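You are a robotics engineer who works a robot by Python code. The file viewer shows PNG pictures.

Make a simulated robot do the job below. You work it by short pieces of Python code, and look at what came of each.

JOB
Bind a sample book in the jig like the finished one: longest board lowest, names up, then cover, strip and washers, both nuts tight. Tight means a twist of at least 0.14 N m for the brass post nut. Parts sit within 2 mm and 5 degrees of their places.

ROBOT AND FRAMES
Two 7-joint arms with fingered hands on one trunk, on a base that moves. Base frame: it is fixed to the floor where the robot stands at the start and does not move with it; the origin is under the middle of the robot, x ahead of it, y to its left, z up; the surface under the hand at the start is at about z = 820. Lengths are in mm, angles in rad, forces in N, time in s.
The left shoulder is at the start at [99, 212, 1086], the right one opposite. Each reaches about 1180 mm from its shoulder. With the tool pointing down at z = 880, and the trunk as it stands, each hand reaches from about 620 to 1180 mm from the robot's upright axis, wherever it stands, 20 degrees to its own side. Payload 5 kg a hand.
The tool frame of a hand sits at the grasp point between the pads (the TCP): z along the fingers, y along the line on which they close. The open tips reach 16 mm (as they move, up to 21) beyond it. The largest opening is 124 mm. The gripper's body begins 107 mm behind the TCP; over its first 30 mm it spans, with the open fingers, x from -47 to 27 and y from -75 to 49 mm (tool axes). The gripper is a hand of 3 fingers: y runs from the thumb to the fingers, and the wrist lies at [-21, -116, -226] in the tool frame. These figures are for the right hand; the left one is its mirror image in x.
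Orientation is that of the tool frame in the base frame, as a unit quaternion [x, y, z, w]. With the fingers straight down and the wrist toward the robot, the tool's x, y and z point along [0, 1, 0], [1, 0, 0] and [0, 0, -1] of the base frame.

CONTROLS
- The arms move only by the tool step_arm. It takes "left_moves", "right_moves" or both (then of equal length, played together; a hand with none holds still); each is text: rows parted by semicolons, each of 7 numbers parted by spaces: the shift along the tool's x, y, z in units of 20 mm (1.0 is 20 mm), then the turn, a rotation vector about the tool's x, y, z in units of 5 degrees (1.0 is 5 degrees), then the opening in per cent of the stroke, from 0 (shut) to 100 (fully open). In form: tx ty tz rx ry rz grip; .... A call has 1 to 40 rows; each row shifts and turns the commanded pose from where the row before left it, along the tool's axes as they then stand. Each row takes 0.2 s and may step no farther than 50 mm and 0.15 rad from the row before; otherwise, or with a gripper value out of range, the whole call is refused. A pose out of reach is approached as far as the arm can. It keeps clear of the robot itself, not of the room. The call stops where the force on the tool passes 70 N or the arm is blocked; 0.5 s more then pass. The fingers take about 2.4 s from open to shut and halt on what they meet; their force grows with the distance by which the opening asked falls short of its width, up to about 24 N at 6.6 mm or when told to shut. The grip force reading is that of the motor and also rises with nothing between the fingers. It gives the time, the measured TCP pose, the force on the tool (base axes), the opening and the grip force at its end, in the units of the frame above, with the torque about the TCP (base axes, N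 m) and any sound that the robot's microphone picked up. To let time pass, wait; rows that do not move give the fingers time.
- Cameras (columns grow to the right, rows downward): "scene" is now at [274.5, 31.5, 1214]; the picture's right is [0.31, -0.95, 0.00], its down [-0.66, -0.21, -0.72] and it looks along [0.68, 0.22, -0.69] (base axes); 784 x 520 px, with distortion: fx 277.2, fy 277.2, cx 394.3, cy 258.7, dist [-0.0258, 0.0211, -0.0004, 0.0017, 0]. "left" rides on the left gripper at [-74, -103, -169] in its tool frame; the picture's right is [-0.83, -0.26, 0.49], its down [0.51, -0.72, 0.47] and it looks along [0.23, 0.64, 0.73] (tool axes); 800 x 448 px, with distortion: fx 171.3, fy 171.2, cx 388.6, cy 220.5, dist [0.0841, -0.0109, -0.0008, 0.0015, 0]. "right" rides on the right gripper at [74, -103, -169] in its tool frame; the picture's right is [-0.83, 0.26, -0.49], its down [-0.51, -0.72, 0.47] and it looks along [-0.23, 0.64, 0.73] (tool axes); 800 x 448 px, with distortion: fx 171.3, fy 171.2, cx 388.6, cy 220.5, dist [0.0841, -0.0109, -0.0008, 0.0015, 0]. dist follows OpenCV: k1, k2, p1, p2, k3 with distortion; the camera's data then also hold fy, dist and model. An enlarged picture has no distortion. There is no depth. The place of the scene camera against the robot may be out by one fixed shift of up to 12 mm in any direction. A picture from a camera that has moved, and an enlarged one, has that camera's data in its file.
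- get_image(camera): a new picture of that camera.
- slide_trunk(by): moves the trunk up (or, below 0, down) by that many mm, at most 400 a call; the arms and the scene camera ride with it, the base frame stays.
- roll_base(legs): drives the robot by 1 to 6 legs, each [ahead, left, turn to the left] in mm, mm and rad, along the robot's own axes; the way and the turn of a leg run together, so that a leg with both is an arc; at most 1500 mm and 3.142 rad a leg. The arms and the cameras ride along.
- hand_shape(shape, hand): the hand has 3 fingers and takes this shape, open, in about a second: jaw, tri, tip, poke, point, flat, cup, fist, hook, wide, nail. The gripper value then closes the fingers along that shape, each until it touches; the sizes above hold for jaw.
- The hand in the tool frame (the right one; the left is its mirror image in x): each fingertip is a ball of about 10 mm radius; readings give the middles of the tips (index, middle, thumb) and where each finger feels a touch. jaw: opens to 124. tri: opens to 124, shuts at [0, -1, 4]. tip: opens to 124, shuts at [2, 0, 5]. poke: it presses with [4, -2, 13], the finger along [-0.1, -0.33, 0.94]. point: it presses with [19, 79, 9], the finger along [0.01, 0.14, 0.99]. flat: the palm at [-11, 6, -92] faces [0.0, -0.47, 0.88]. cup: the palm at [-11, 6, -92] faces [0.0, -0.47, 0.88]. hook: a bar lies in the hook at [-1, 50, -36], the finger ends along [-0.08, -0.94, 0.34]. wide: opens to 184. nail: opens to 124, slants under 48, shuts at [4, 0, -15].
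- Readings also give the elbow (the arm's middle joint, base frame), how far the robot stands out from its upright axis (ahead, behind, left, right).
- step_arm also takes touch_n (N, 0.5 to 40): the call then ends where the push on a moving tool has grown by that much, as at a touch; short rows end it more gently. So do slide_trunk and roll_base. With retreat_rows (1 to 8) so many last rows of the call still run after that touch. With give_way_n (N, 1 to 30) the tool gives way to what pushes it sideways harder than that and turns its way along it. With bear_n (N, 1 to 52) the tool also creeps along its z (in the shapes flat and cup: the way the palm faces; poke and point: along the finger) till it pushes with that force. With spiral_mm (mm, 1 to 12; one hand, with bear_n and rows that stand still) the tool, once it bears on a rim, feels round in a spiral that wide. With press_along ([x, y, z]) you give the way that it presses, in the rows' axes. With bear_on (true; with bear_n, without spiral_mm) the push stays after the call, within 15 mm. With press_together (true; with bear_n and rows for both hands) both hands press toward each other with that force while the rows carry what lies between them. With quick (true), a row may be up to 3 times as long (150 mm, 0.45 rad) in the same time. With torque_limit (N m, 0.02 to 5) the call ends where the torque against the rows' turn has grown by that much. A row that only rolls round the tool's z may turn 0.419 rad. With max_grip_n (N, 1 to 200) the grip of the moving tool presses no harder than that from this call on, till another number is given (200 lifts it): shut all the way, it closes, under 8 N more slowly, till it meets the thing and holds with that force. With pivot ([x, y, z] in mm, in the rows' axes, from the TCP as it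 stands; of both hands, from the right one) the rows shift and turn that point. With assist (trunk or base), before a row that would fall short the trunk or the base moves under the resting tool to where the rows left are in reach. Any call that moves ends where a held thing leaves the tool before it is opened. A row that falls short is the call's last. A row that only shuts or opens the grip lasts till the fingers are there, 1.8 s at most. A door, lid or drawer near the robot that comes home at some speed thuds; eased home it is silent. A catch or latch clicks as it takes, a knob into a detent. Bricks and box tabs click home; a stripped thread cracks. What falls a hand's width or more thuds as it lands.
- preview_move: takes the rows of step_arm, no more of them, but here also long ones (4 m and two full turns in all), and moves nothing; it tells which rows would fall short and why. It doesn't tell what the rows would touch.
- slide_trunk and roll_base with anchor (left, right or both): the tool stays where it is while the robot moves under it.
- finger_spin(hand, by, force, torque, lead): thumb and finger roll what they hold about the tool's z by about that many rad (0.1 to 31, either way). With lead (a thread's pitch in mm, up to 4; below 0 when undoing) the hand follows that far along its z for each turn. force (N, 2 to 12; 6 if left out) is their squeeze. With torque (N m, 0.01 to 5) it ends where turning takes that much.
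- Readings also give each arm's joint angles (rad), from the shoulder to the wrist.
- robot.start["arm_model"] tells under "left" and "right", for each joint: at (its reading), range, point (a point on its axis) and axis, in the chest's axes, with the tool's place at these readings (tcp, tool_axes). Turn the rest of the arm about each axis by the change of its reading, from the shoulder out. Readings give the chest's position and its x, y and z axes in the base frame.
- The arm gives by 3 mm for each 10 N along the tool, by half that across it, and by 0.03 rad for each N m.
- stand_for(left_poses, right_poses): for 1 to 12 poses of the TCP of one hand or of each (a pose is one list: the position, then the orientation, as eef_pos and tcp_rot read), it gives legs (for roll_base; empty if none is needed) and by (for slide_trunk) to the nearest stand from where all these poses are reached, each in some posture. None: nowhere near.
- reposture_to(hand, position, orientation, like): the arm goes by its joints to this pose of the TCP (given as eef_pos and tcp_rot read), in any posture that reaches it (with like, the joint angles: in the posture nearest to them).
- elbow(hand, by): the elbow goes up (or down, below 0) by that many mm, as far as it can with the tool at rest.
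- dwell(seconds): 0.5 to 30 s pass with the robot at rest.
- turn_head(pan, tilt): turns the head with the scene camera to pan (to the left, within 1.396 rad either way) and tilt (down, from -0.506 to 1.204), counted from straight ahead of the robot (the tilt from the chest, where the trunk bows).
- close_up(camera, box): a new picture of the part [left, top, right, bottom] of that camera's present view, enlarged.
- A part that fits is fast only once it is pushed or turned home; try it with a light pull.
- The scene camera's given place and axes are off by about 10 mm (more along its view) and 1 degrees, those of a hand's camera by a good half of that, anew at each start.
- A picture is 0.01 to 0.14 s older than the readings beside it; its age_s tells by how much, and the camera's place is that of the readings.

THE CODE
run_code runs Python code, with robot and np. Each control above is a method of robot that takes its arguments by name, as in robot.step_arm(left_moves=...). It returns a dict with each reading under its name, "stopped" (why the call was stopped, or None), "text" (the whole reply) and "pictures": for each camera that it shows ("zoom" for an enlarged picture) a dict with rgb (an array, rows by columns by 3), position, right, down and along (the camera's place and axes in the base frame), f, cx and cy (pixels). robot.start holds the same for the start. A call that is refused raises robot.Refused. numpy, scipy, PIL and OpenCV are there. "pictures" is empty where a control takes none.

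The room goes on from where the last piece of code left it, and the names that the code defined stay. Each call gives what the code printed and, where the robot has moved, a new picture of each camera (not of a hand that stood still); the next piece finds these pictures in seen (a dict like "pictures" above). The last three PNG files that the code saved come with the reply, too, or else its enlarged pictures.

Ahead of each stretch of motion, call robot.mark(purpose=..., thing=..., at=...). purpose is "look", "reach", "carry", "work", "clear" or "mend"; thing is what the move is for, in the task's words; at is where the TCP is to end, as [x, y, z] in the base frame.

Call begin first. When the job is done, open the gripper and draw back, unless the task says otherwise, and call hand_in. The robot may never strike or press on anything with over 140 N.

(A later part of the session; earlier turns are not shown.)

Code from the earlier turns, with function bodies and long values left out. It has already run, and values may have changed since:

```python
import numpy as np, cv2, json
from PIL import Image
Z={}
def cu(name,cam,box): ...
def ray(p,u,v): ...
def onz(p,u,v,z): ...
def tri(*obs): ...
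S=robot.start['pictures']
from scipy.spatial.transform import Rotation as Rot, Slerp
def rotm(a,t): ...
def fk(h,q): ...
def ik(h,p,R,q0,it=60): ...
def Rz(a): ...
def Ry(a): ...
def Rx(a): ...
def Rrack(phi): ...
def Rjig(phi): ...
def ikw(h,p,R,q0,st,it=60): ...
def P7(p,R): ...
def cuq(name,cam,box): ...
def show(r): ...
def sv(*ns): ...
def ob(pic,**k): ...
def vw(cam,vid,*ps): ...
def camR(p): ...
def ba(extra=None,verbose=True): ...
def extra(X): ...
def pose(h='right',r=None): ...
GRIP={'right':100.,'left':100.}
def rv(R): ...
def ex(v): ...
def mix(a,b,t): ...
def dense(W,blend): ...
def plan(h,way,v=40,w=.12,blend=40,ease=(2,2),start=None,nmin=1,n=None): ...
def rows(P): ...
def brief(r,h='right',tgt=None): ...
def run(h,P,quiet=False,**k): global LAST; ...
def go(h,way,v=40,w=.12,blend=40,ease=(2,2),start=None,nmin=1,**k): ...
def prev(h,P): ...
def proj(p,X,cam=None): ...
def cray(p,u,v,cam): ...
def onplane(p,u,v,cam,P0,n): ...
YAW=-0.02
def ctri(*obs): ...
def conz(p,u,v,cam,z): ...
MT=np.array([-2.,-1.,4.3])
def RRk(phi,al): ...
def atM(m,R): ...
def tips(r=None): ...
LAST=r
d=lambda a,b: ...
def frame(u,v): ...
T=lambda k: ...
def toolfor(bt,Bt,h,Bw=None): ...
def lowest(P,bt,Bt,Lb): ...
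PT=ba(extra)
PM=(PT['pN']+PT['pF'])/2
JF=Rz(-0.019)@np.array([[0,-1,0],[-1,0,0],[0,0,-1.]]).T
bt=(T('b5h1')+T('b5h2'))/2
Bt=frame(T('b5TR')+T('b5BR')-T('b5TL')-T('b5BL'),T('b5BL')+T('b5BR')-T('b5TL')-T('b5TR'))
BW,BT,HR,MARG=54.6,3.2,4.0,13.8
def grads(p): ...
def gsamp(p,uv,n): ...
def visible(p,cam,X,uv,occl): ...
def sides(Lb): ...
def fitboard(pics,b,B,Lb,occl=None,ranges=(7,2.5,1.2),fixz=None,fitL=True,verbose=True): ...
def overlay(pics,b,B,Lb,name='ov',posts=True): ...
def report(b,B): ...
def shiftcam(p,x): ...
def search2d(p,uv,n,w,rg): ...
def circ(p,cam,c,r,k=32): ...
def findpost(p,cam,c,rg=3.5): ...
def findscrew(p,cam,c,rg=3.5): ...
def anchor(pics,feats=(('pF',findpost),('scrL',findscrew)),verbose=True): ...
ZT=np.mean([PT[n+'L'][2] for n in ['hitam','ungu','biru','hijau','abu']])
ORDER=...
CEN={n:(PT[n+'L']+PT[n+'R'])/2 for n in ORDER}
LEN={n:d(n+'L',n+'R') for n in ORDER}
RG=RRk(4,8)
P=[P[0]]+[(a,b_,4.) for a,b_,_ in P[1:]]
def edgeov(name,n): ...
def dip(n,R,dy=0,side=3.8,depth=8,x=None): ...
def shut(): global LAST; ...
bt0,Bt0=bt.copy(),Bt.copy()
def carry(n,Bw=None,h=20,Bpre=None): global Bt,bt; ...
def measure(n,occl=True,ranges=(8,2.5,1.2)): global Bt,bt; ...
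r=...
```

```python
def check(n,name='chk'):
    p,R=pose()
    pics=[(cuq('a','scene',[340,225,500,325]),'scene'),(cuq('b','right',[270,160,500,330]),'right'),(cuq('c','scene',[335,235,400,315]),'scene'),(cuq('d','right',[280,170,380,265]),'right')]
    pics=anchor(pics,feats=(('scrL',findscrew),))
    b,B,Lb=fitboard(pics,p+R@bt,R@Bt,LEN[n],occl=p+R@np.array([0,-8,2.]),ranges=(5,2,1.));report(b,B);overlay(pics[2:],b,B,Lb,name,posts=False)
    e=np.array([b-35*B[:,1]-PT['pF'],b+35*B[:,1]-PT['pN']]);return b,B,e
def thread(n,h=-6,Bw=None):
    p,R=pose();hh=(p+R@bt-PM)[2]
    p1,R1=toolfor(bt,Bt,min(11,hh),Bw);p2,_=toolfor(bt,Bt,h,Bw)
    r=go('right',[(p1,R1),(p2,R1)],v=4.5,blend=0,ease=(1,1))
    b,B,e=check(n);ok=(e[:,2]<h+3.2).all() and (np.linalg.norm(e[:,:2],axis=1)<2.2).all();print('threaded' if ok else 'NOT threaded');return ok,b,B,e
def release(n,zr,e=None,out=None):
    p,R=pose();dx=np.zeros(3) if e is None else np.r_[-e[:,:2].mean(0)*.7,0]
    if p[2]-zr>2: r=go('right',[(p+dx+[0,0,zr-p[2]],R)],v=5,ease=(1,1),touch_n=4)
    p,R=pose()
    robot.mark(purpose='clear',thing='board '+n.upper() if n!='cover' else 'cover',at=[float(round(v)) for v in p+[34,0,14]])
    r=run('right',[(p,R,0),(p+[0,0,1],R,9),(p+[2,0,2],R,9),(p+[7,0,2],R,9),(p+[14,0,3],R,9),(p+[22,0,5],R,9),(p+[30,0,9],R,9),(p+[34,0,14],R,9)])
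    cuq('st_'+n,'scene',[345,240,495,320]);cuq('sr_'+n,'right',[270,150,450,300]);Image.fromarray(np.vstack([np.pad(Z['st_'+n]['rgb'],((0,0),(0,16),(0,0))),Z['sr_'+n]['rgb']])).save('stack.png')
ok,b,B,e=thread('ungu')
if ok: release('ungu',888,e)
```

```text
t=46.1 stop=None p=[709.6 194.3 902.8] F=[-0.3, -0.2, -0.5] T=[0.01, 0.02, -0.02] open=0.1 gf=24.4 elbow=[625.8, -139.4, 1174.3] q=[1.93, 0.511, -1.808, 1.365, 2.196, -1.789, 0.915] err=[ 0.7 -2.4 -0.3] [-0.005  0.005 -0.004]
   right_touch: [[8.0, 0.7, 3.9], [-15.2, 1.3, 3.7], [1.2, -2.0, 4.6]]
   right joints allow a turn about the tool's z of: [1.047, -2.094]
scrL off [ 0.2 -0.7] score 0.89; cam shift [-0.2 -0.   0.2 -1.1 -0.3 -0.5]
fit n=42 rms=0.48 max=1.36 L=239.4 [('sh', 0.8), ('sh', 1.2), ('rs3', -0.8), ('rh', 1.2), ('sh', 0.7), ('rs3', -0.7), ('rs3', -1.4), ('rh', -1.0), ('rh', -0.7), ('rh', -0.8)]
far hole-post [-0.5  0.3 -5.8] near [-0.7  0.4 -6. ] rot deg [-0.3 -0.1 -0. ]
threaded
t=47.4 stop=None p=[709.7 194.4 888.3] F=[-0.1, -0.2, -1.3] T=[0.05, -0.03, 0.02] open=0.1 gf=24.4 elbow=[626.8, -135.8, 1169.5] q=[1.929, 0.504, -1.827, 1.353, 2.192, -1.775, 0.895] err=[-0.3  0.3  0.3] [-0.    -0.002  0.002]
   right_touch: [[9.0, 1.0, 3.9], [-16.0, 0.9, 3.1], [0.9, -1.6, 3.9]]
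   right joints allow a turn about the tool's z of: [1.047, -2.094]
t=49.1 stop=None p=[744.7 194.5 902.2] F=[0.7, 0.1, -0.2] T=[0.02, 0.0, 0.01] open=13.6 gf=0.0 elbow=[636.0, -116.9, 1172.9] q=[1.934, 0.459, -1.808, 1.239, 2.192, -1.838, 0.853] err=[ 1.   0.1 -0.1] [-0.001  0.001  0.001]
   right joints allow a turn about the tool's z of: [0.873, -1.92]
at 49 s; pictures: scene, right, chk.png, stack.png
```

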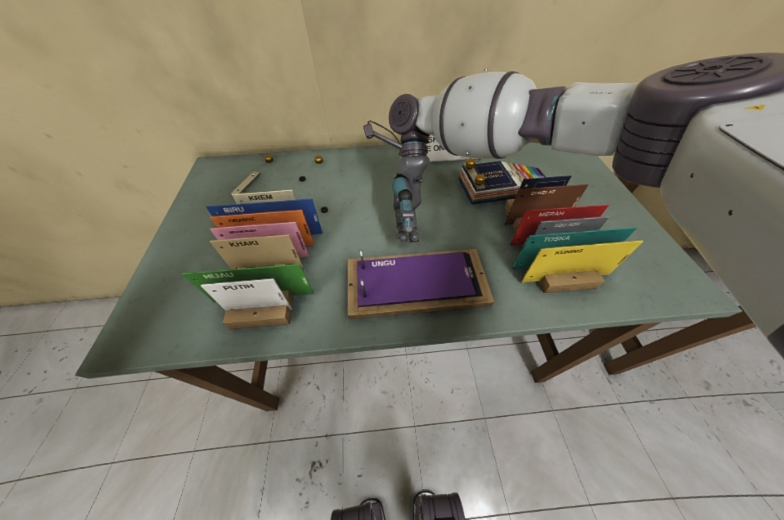

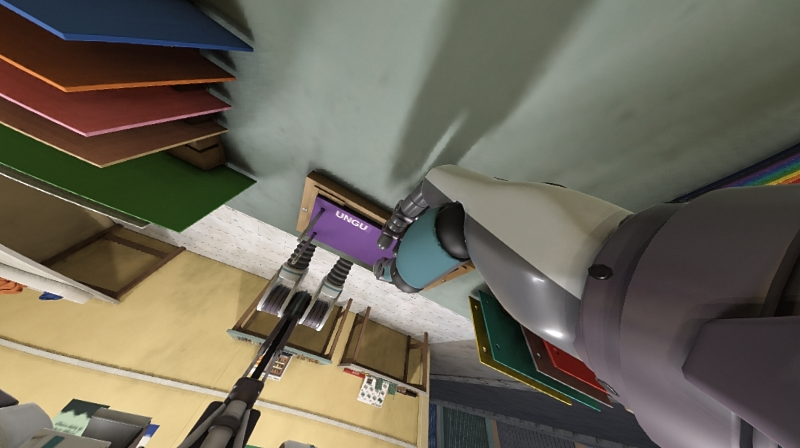

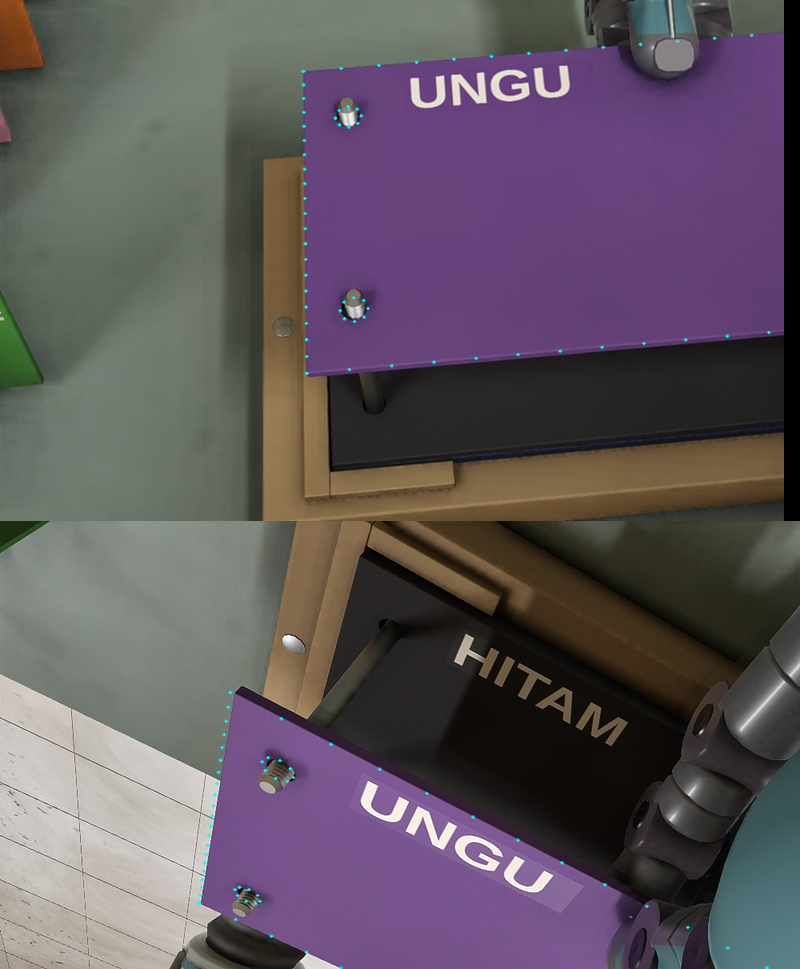

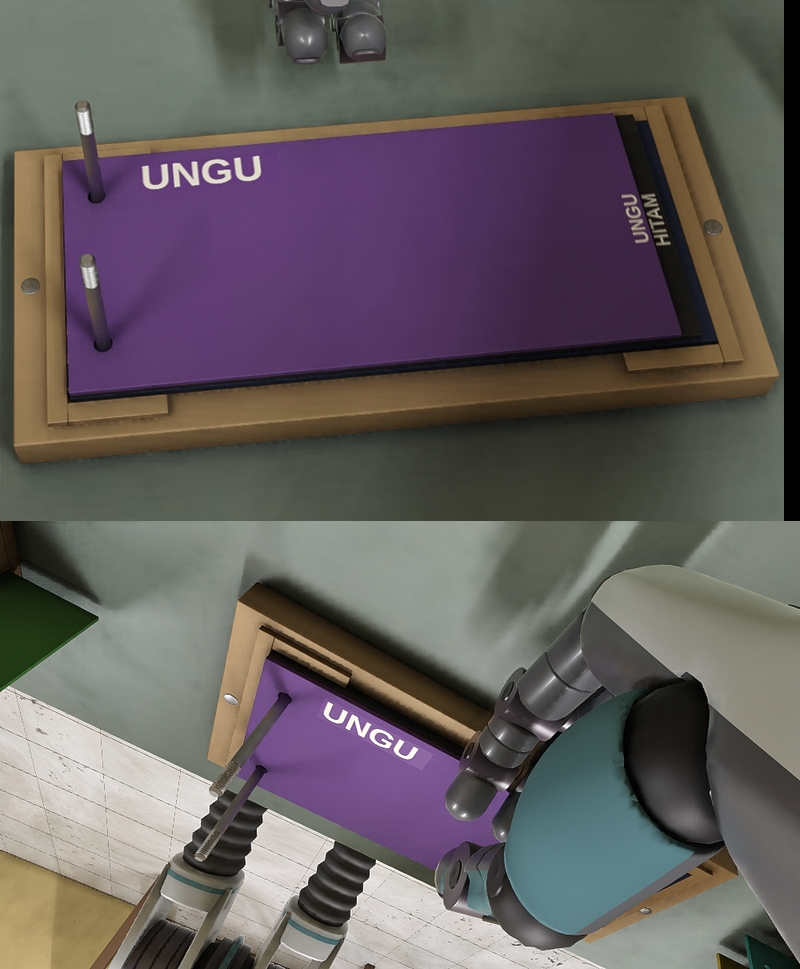

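```python
def lie(n,k,pic=None,z=None):
    z=845.7+k*3.15 if z is None else z
    pics=[(pic or Z['st_'+n],'scene')]
    b,B,Lb=fitboard(pics,np.r_[PM[:2],z],JF,LEN[n],ranges=(4,1.5,1),fixz=z);c=b+B[:,0]*(LEN[n]/2-MARG);c0=PM+JF[:,0]*(LEN[n]/2-MARG)
    print(n,'holes off',(b-PM)[:2].round(1),'yaw deg',np.degrees(rv(B@JF.T))[2].round(2),'centre off',(c-c0)[:2].round(1));overlay(pics,b,B,Lb,'lie')
lie('ungu',1)
for u,v in [(104,179),(617,138),(679,333),(106,383)]: print((JF.T@(conz(Z['s2_jig'],u,v,'scene',842.5)-PM)).round(1))
def over(n,R,dy=0,z=952,grip=4.):
    c=CEN[n].copy();c[1]+=dy;c[0]-=YAW*dy;p,R0=pose();s=1 if c[1]>200 else -1
    P=plan('right',[((p[0]+10,p[1]+s*25,975),R0,grip),(atM((c[0],c[1],1005),R),R),(atM((c[0],c[1],z),R),R)],v=42,w=.13,blend=45)
    P=[P[0]]+[(a,b_,grip) for a,b_,_ in P[1:]]
    t=robot.preview_move(right_moves=rows(P))['text']
    if not t.startswith('every row'): print(t);return None
    robot.mark(purpose='reach',thing='board '+n.upper() if n!='cover' else 'cover',at=[float(round(c[0])),float(round(c[1])),932.])
    r=run('right',P);cuq('b','right',[270,170,500,340]);edgeov('b',n);return r
r=over('biru',RG,dy=0)
```

```text
fit n=12 rms=0.07 max=0.16 L=239.1 []
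ungu holes off [0.4 0. ] yaw deg 0.5 centre off [1.3 0. ]
[-13.4 -55.3  68.4]
[240.9 -54.9  68.4]
[241.   54.7  68.4]
[-14.4  54.1  68.4]
t=53.0 stop=None p=[833.8 514.  956.9] F=[0.0, 1.0, -0.2] T=[0.01, 0.0, 0.02] open=4.8 gf=0.0 elbow=[663.3, 76.3, 1339.9] q=[2.306, 0.045, -1.983, 1.747, 0.925, -1.255, 1.974] err=[-1.  -1.6  0.4] [ 0.004  0.    -0.   ]
   right joints allow a turn about the tool's z of: [1.571, -1.222]
at 53 s; pictures: scene, right, lie.png, ov.png
```

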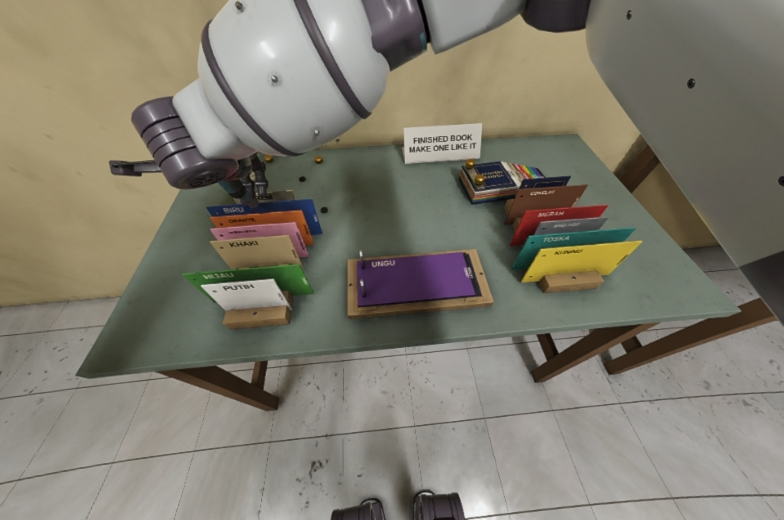

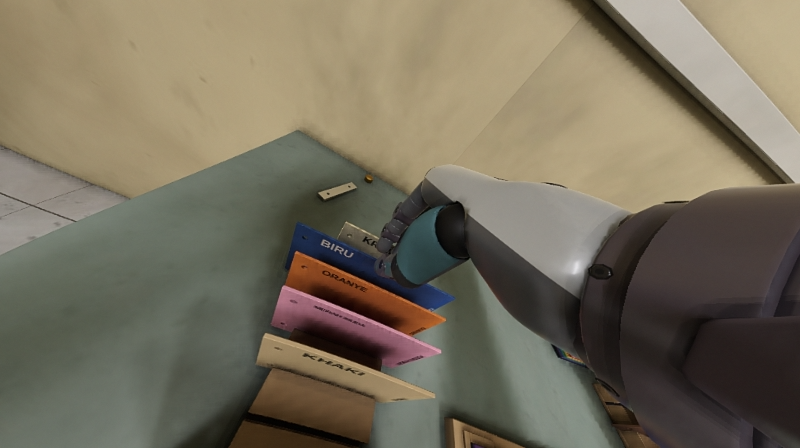

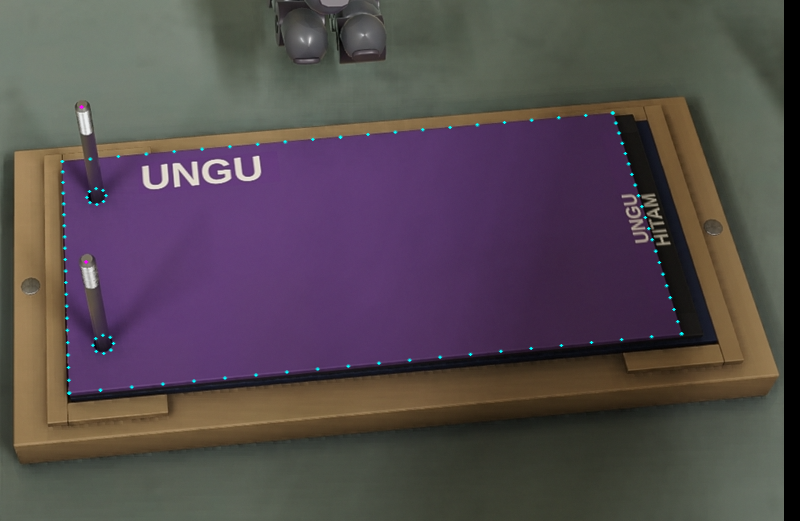

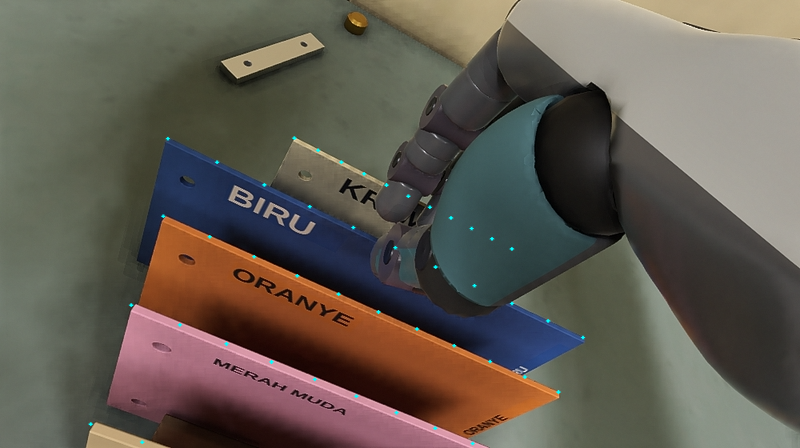

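```python
def take(n,R,dy=0,side=3.8,depth=8,mind=4.5,**k):
    r=dip(n,R,dy=dy,side=side,depth=depth);p,R_=pose();dd=[ZT-(p+R_@np.array(t))[2] for t in r['right_fingertips']];print('depths',np.round(dd,1))
    if min(dd)<mind: print('too shallow');return False
    r=shut()
    if r['right_grasp_force']<15: return False
    r=carry(n,**k)
    if r is None: return False
    measure(n);return True
Bt0=frame(Bt0[:,0]+Bt[:,0],Bt0[:,1]+Bt[:,1])
take('biru',RG,dy=0)
```

```text
t=54.8 stop=None p=[831.1 516.8 934.3] F=[0.8, 0.5, 0.0] T=[0.01, 0.03, 0.0] open=4.8 gf=0.0 elbow=[666.0, 83.4, 1322.1] q=[2.276, 0.028, -2.005, 1.735, 0.901, -1.255, 1.993] err=[0.1 1.2 1.3] [-0.003 -0.001  0.002]
   right joints allow a turn about the tool's z of: [1.571, -1.396]
tips [[7.9, 11.6, 4.6], [-15.7, 11.7, 4.7], [0.1, -11.7, 3.7]] [array([843.4, 524.7, 931.9]), array([843.1, 501.1, 930.3]), array([820. , 517.5, 929. ])]
depths [4.6 6.2 7.5]
t=56.1 stop=None p=[831.  516.5 934. ] F=[0.1, -0.9, -1.2] T=[0.01, 0.01, -0.02] open=0.0 gf=23.9 elbow=[665.0, 84.2, 1325.7] q=[2.276, 0.028, -2.005, 1.735, 0.901, -1.255, 1.993]
   left_mean force: [0.07, 0.19, -0.09]
   right_mean force: [0.18, 0.11, 0.29]
   right_touch: [[8.1, 1.9, 3.8], [-15.0, 2.1, 3.0], [0.6, -0.8, 4.2]]
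   right joints allow a turn about the tool's z of: [1.571, -1.396]
tips [[8.1, 9.3, 4.8], [-14.9, 10.4, 3.8], [-0.3, -8.4, 2.9]] [array([841.1, 524.6, 931.1]), array([841.5, 501.6, 930.7]), array([823.1, 516.6, 929.9])]
rows 26 lowest edge 963 gu 99.9 depth 7.0
t=61.7 stop=None p=[713.  203.9 929.3] F=[-0.9, -1.0, -0.1] T=[0.04, 0.0, 0.04] open=0.0 gf=24.0 elbow=[625.8, -140.1, 1178.2] q=[1.963, 0.517, -1.784, 1.384, 2.225, -1.806, 0.942] err=[-0.   1.  -1.5] [ 0.001  0.006 -0.001]
   right_touch: [[7.5, 2.6, 4.7], [-14.6, 2.0, 2.9], [0.4, -1.1, 4.2]]
   right joints allow a turn about the tool's z of: [1.047, -2.269]
tips [[8.1, 9.3, 4.8], [-15.3, 8.9, 4.1], [-0.3, -8.4, 2.9]] [array([709.6, 212.4, 919.8]), array([708.3, 189. , 920. ]), array([709.5, 203.8, 937.5])]
pF off [2.  1.8] score 0.9; scrL off [1.4 1.8] score 0.89; cam shift [ 0.3  1.9 -0.2  1.1 -0.2  1.9]
fit n=42 rms=0.13 max=0.36 L=229.8 []
far hole-post [ 1.6  1.8 22.2] near [ 1.5  2.2 22.6] rot deg [ 0.9  0.4 -0.3]
grip in board frame [100.6 -48.7   1.5]
at 62 s; pictures: scene, right, ov.png
```

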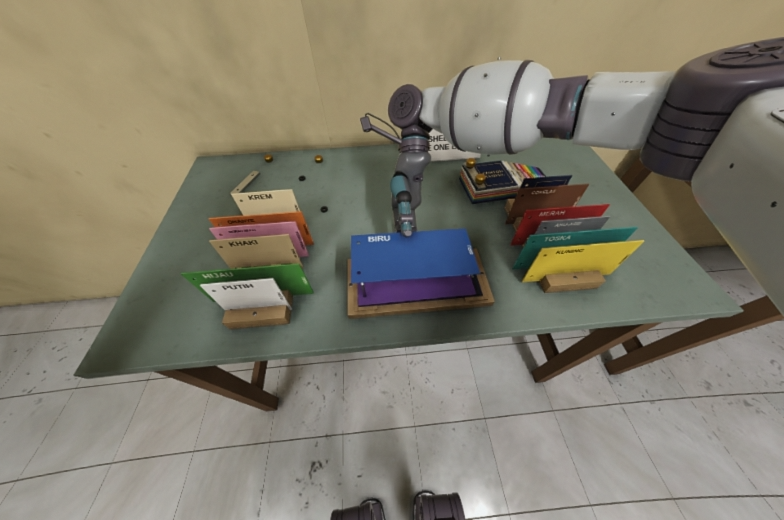

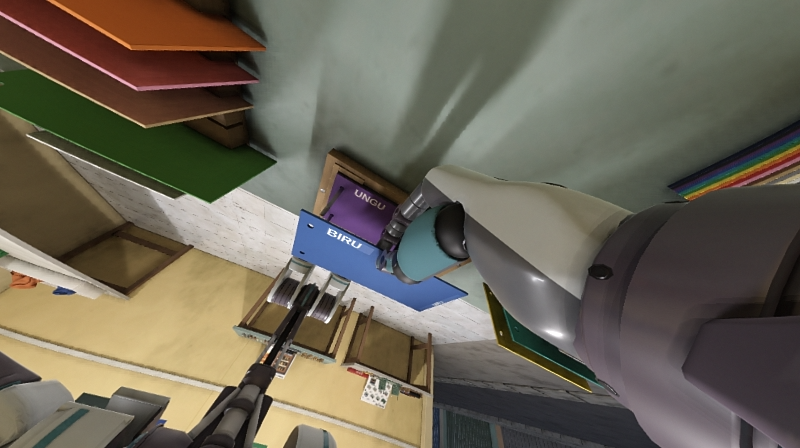

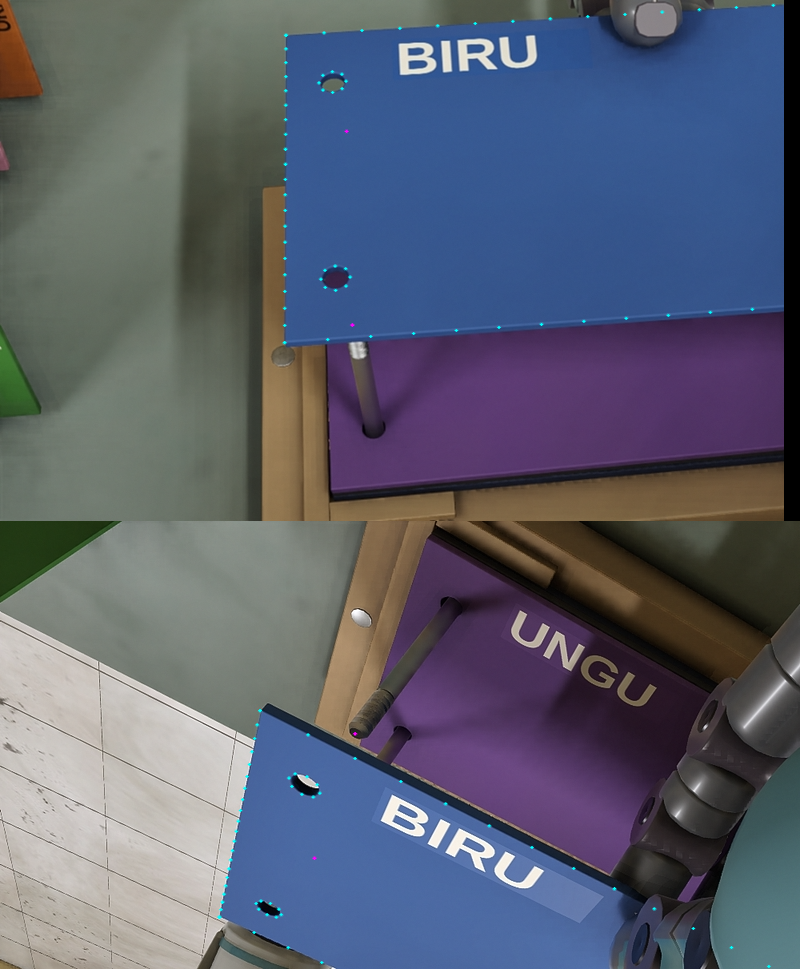

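```python
def release(n,zr,e=None,sl=-.5,op=9):
    p,R=pose();dx=np.zeros(3) if e is None else np.r_[-e[:,:2].mean(0)*.5,0]
    if p[2]-zr>2: r=go('right',[(p+dx+[0,0,zr-p[2]],R)],v=5,ease=(1,1),touch_n=4)
    p,R=pose()
    robot.mark(purpose='clear',thing='board '+n.upper() if n!='cover' else 'cover',at=[float(round(v)) for v in p+[32,32*sl,14]])
    r=run('right',[(p,R,0)]+[(p+[a,a*sl,c],R,op) for a,c in[(0,1),(2,2),(7,2),(14,3),(22,5),(29,9),(32,14)]])
    cuq('st_'+n,'scene',[345,240,495,320]);cuq('sr_'+n,'right',[270,150,450,300]);Image.fromarray(np.vstack([np.pad(Z['st_'+n]['rgb'],((0,0),(0,16),(0,0))),Z['sr_'+n]['rgb']])).save('stack.png')
    try: lie(n,ORDER.index(n))
    except Exception as ex_: print(ex_)
    import os;os.remove('lie.png')
ok,b,B,e=thread('biru')
if ok: release('biru',890,e)
```

```text
t=63.4 stop=None p=[712.4 202.1 903.4] F=[-0.5, 0.1, -0.3] T=[0.01, -0.04, 0.02] open=0.0 gf=24.1 elbow=[626.3, -137.2, 1169.4] q=[1.934, 0.506, -1.791, 1.365, 2.187, -1.792, 0.922] err=[ 0.3 -0.1  0.7] [ 0.006 -0.005  0.002]
   right_touch: [[8.5, 1.8, 4.5], [-15.4, 1.7, 4.0], [-0.6, -1.2, 3.4]]
   right joints allow a turn about the tool's z of: [1.047, -2.094]
scrL off [1.3 0.3] score 0.91; cam shift [-0.   0.4  0.2  0.4 -2.2 -0.1]
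fit n=42 rms=0.48 max=1.23 L=229.6 [('sh', 1.2), ('rh', -0.7), ('rh', -0.9), ('rh', -0.9), ('sh', 1.2), ('rs3', -1.2), ('rh', -0.7), ('rh', -0.8)]
far hole-post [ 0.7 -0.4 -5.7] near [ 0.5 -0.6 -5.9] rot deg [ 0.3 -0.1  0.2]
threaded
t=64.6 stop=None p=[710.9 200.7 889.5] F=[0.4, 0.7, 0.2] T=[0.02, -0.05, -0.03] open=0.0 gf=24.1 elbow=[625.7, -136.1, 1160.0] q=[1.916, 0.503, -1.791, 1.353, 2.173, -1.784, 0.911] err=[-1.2 -1.7 -0.5] [0. 0. 0.]
   right_touch: [[8.0, 1.9, 4.1], [-14.9, 2.1, 3.8], [0.5, -1.7, 4.9]]
   right joints allow a turn about the tool's z of: [1.047, -2.094]
t=66.5 stop=None p=[744.2 185.  904.2] F=[0.1, -0.9, 0.1] T=[0.0, -0.01, 0.03] open=11.3 gf=0.0 elbow=[632.5, -124.0, 1171.6] q=[1.939, 0.478, -1.796, 1.251, 2.182, -1.841, 0.848] err=[1.3 0.3 0.7] [0. 0. 0.]
   right joints allow a turn about the tool's z of: [0.873, -1.92]
fit n=12 rms=0.26 max=0.77 L=229.6 [('ss2', 0.8)]
biru holes off [ 0.1 -0.1] yaw deg 0.56 centre off [ 1.  -0.2]
at 66 s; pictures: scene, right, chk.png, stack.png
```

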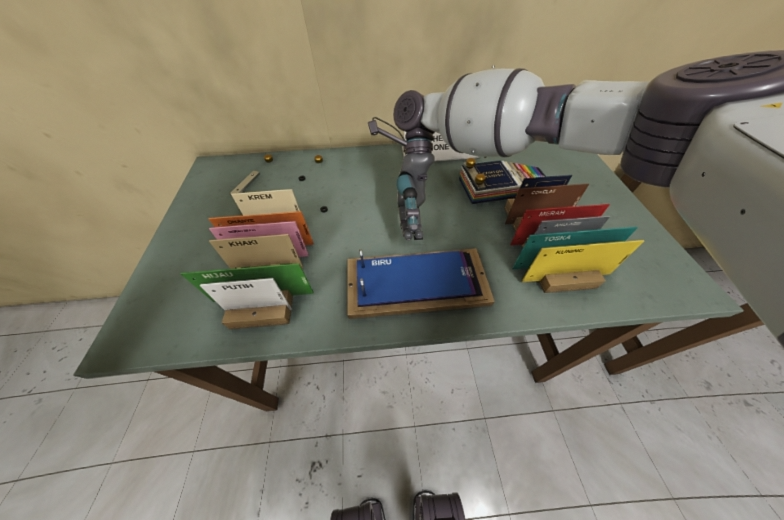

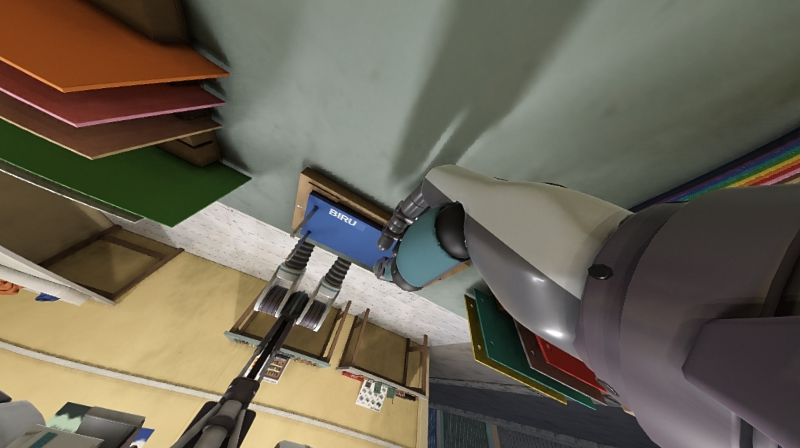

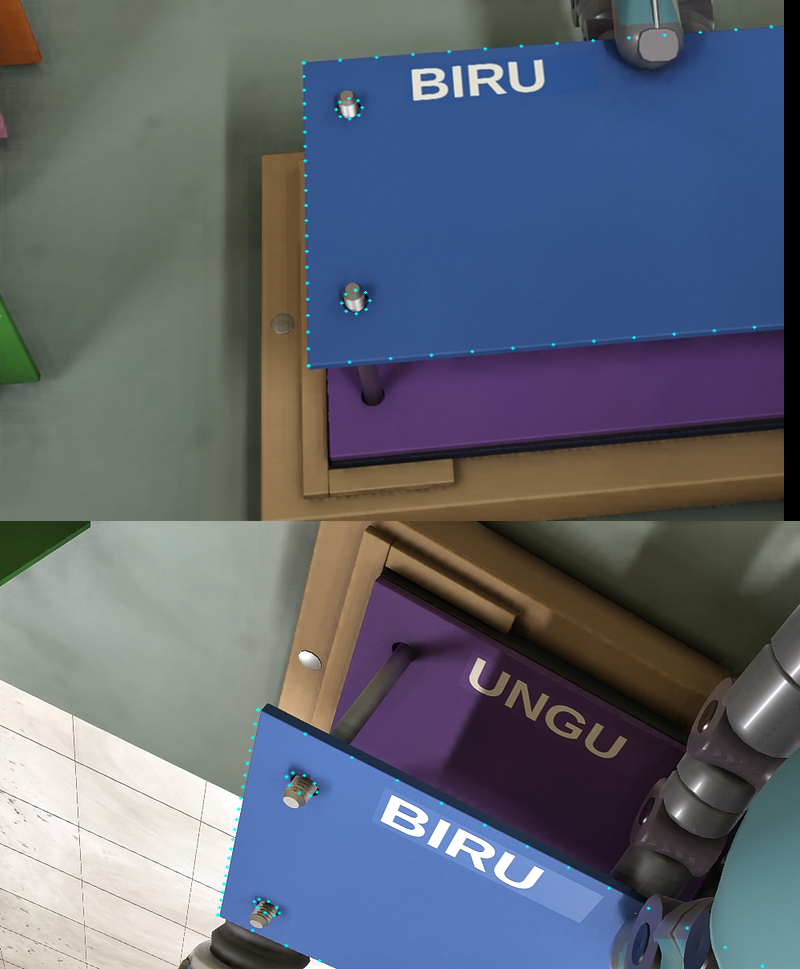

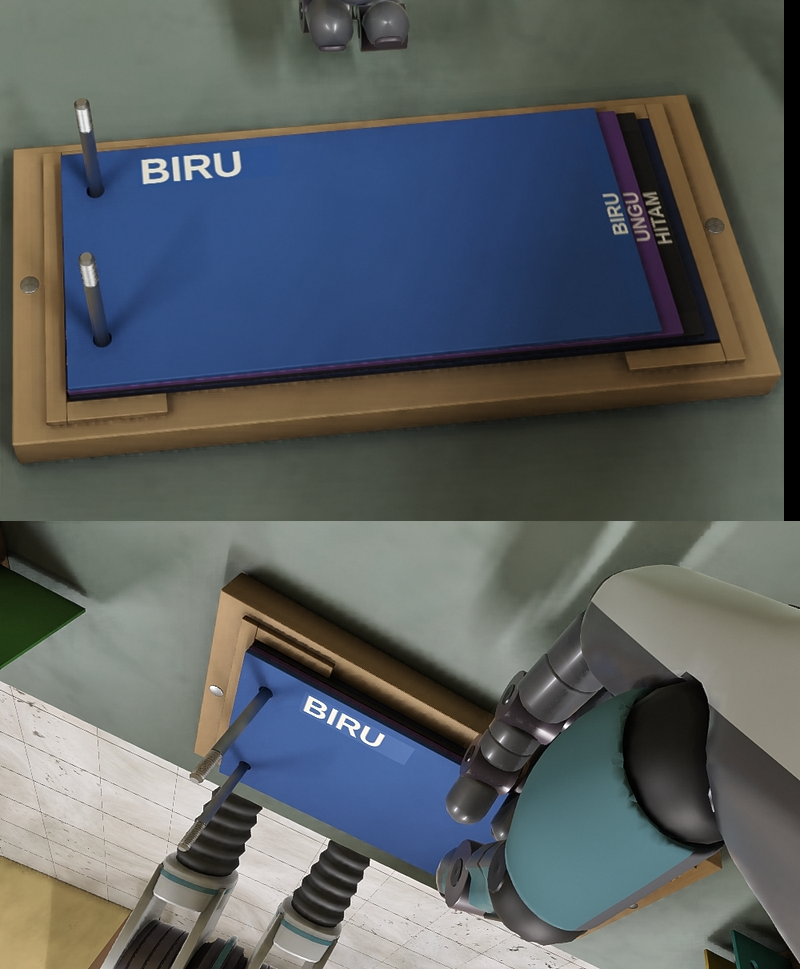

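```python
r=over('toska',RG,dy=0)
```

```text
t=70.4 stop=None p=[ 671.5 -137.4  958.2] F=[0.4, 0.7, -0.1] T=[0.0, 0.03, -0.02] open=5.8 gf=0.2 elbow=[159.2, -408.9, 1217.8] q=[2.135, 1.719, -1.829, 2.375, 0.864, -0.852, 0.951] err=[0.8 1.3 1.7] [-0.002  0.003  0.005]
   right joints allow a turn about the tool's z of: [1.92, -3.84]
at 70 s; pictures: scene, right, ov.png
```

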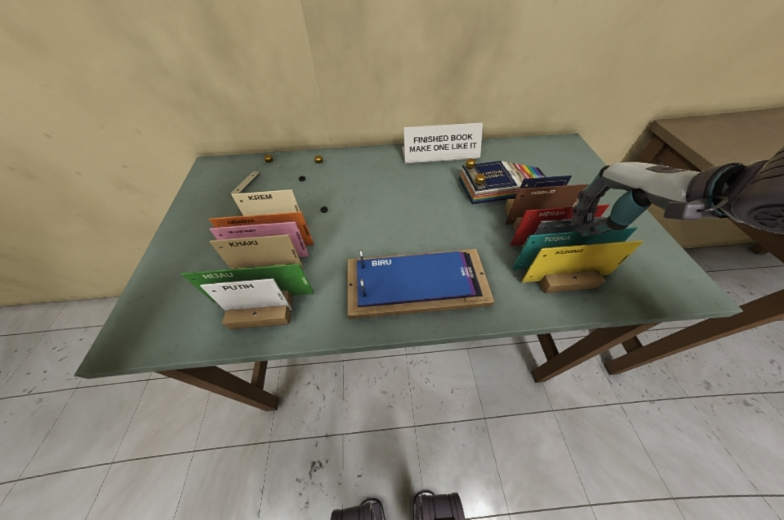

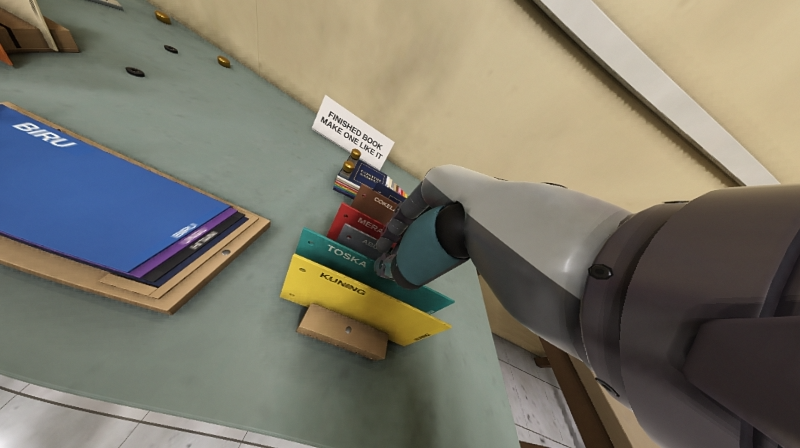

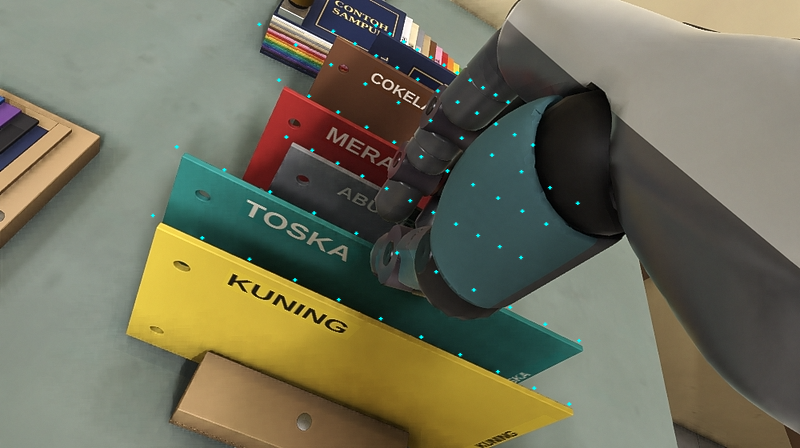

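```python
CEN['toska'][0]-=1.0
take('toska',RG,dy=0,depth=8.5)
```

```text
t=72.1 stop=None p=[ 664.9 -137.7  933.4] F=[-0.3, 0.7, 0.5] T=[0.01, -0.01, -0.01] open=5.8 gf=0.0 elbow=[157.1, -409.2, 1220.9] q=[2.096, 1.723, -1.864, 2.377, 0.778, -0.815, 1.007] err=[-1.   1.   0.9] [-0.001  0.003 -0.003]
   right joints allow a turn about the tool's z of: [1.92, -3.84]
tips [[8.1, 11.8, 4.3], [-15.6, 12.4, 5.0], [0.6, -13.5, 2.8]] [array([ 677.4, -129.7,  931.3]), array([ 677.5, -153.3,  929.1]), array([ 651.9, -136.5,  928.8])]
depths [5.2 7.4 7.6]
t=73.5 stop=None p=[ 664.7 -137.8  933.1] F=[0.7, -0.3, 0.7] T=[0.0, -0.01, 0.05] open=0.4 gf=23.9 elbow=[157.1, -409.2, 1220.9] q=[2.096, 1.723, -1.864, 2.377, 0.778, -0.813, 1.005]
   left_mean force: [-0.06, -0.15, 0.06]
   right_mean force: [0.03, 0.26, 0.13]
   right_touch: [[8.4, 1.6, 2.8], [-15.1, 0.7, 4.3], [-0.3, -2.0, 3.9]]
   right joints allow a turn about the tool's z of: [1.92, -3.84]
tips [[7.3, 7.2, 3.2], [-15.0, 9.0, 5.0], [0.3, -8.8, 3.0]] [array([ 672.4, -130.5,  931.4]), array([ 673.9, -152.7,  928.4]), array([ 656.4, -137. ,  929. ])]
rows 26 lowest edge 964 gu 95.6 depth 7.9
t=79.1 stop=None p=[712.2 203.6 929.8] F=[-0.3, 0.2, 0.2] T=[0.03, -0.03, 0.0] open=0.0 gf=23.9 elbow=[624.7, -143.1, 1179.7] q=[1.939, 0.52, -1.759, 1.386, 2.201, -1.806, 0.949] err=[-0.  -3.6 -1. ] [ 0.002 -0.007 -0.002]
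   right_touch: [[7.7, 2.4, 4.2], [-15.1, 2.1, 4.2], [0.3, -1.0, 3.8]]
   right joints allow a turn about the tool's z of: [1.047, -2.269]
tips [[7.3, 7.2, 3.2], [-15.0, 9.0, 5.0], [0.3, -8.8, 3.0]] [array([710.3, 211.2, 922.4]), array([706.7, 189.1, 920.2]), array([708.5, 204.1, 938.3])]
pF off [0.4 1. ] score 0.82; scrL off [-0.5  0.9] score 0.9; cam shift [ 0.2  0.7 -0.2  0.4  1.4  2. ]
fit n=42 rms=0.15 max=0.41 L=220.3 []
far hole-post [ 1.4 -4.2 22.1] near [ 1.3 -4.6 22.5] rot deg [0.6 0.4 0.3]
grip in board frame [ 95.1 -46.9   1.5]
at 79 s; pictures: scene, right, ov.png
```

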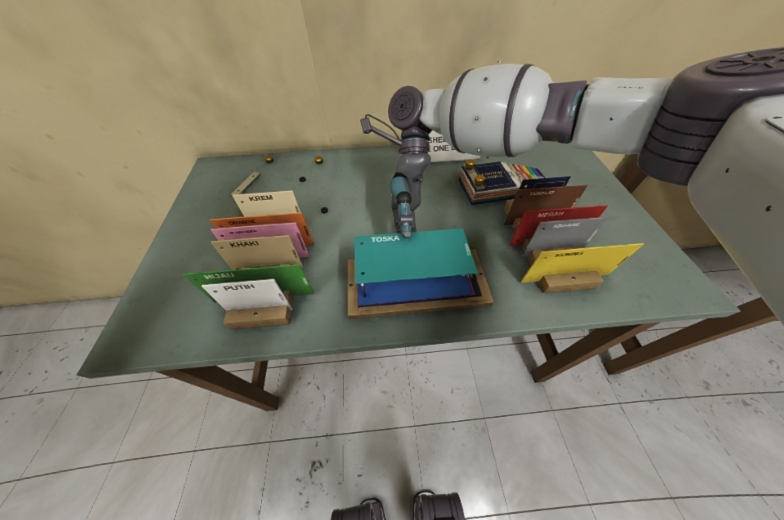

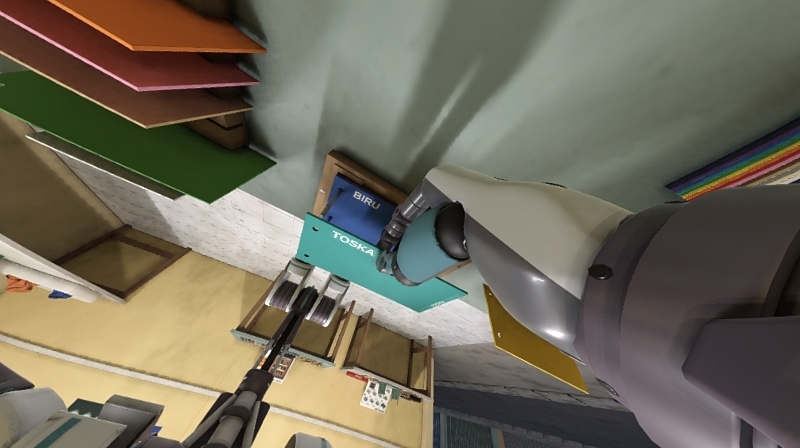

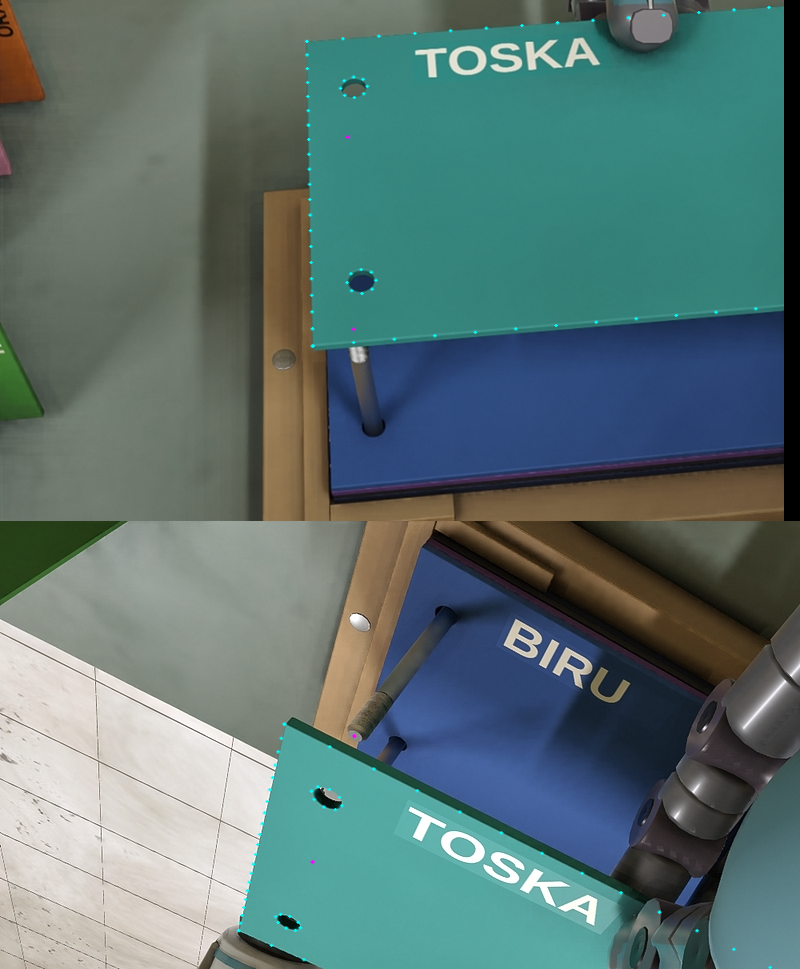

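```python
ok,b,B,e=thread('toska')
if ok: release('toska',892.5,e,sl=-.7)
```

```text
t=81.2 stop=None p=[708.5 210.  903.4] F=[-0.6, 0.3, 1.0] T=[0.11, 0.01, 0.02] open=0.0 gf=24.1 elbow=[624.9, -134.5, 1165.7] q=[1.929, 0.504, -1.785, 1.375, 2.189, -1.773, 0.944] err=[-1.9  2.3  0.6] [0.    0.003 0.003]
   right_touch: [[7.1, 1.2, 3.0], [-14.6, 3.3, 3.8], [1.1, -1.2, 4.2]]
   right joints allow a turn about the tool's z of: [1.047, -2.269]
scrL off [1.6 1.5] score 0.87; cam shift [ 0.2  0.8 -0.1  2.4 -2.6  0.6]
fit n=42 rms=0.45 max=1.20 L=220.4 [('ss0', -0.9), ('sh', -0.8), ('rs2', 0.9), ('ss0', -1.2), ('ss2', -0.7), ('rh', -0.9), ('rh', 0.6)]
far hole-post [-4.4  2.   0.6] near [-4.5  2.6  0.9] rot deg [ 1.8  0.3 -0.5]
NOT threaded
at 81 s; pictures: scene, right, chk.png
```

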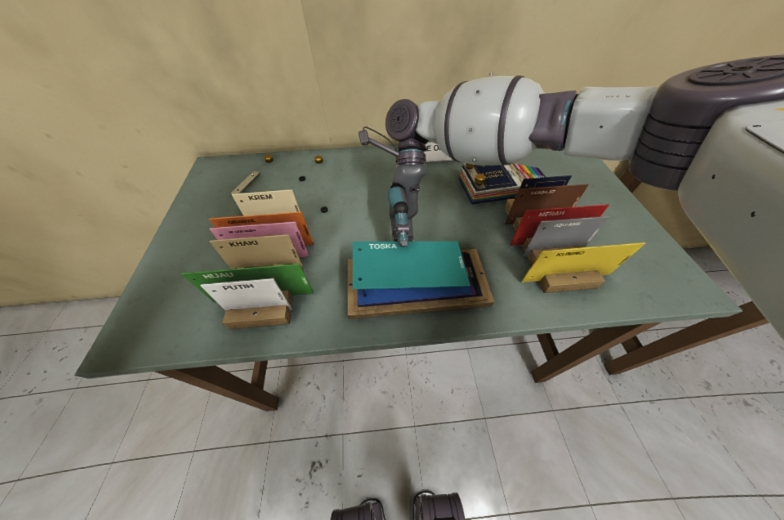

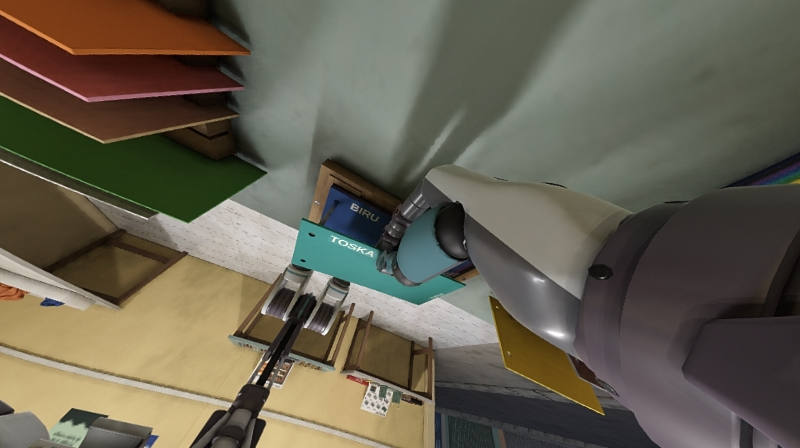

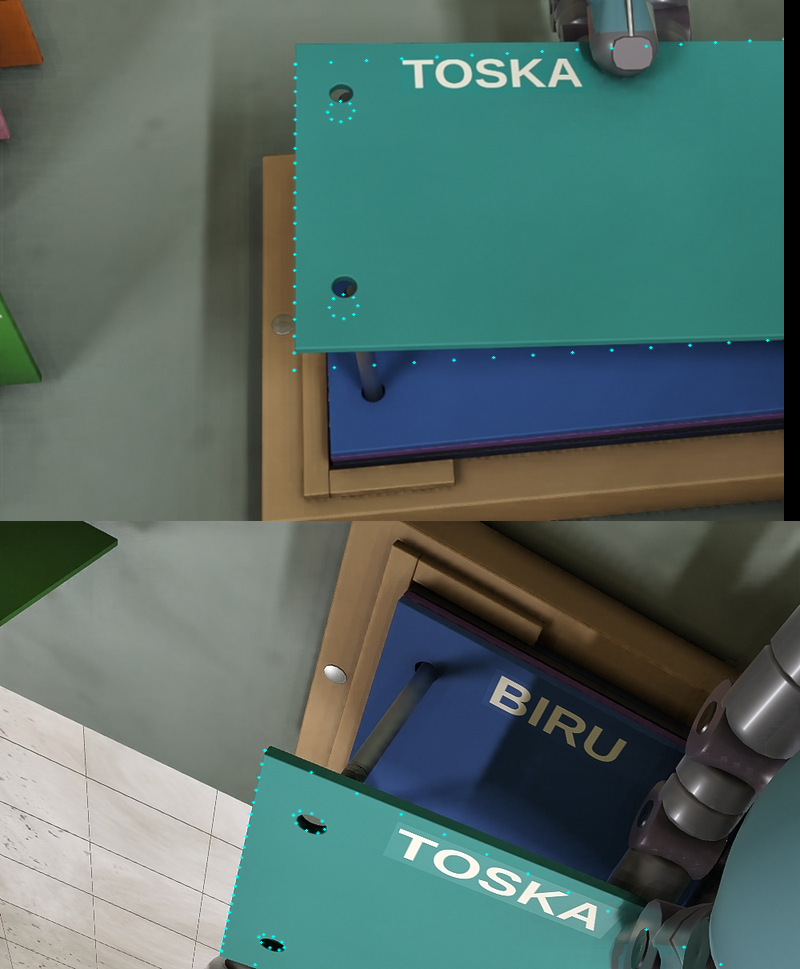

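```python
def campose(pc,h='right'):
    # tool pose from a hand picture's camera data
    return pc['position']-camR(pc)@CT[h].T@CP[h],camR(pc)@CT[h].T
CP={'right':np.array([74,-103,-169.]),'left':np.array([-74,-103,-169.])};CT={}
for h in CP:
    R0=Rot.from_quat(robot.start[h+'_tcp_rot']).as_matrix();CT[h]=R0.T@camR(S[h]);CP[h]=R0.T@(S[h]['position']-np.array(robot.start[h+'_eef_pos']))
print(CP,CT['right'].T)
p,R=pose();pc,Rc=campose(cuq('d','right',[280,170,380,265]));print(p,pc,rv(Rc@R.T))
t=robot.preview_move(right_moves='0 0 0 0 0 0 0');print(t['text'],[k for k in t]);tips()
pics=[(cuq('a','scene',[340,225,500,325]),'scene'),(cuq('b','right',[270,160,500,330]),'right'),(cuq('c','scene',[335,235,400,315]),'scene'),(cuq('d','right',[280,170,380,265]),'right')]
pics=anchor(pics,feats=(('scrL',findscrew),))
b,B,Lb=fitboard(pics,PM+[-1,2,3],Rx(.07)@JF,LEN['toska'],occl=p+R@np.array([0,-8,2.]),ranges=(8,4,2,1.));report(b,B);overlay(pics[2:],b,B,Lb,'chk')
print('in-hand would be',p+R@bt-PM)
```

```text
{'right': array([  75.4, -104. , -168.8]), 'left': array([ -72.6, -105. , -169.9])} [[-0.83   0.264 -0.492]
 [-0.508 -0.721  0.471]
 [-0.231  0.641  0.732]]
[708.5 210.  903.4] [709.282 207.352 902.588] [-0.002 -0.002 -0.001]
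every row is in reach
right fingertips at the last pose, as now bent (base frame): [[708.0, 218.0, 896.0], [705.0, 195.0, 893.0], [707.0, 210.0, 912.0]] ['stopped', 'text', 'every row is in reach', 'right fingertips at the last pose, as now bent (base frame)', 'pictures']
tips [[8.1, 6.9, 4.1], [-14.9, 9.6, 4.2], [0.3, -8.8, 3.0]] [array([705.8, 218.4, 896.2]), array([703.9, 195.5, 893.4]), array([704.7, 210.6, 911.9])]
scrL off [1.6 1.5] score 0.87; cam shift [ 0.2  0.8 -0.1  2.4 -2.6  0.6]
fit n=42 rms=0.41 max=1.36 L=220.0 [('rs3', -0.8), ('rh', -1.0), ('rs3', -0.7), ('rs3', -1.4), ('rh', -1.1), ('rh', -0.8)]
far hole-post [0.1 1.1 4. ] near [-0.   1.7  3.9] rot deg [ 5.8 -0.1 -0.5]
in-hand would be [-2.131  2.127 -5.198]
at 81 s; pictures: scene, chk.png
```

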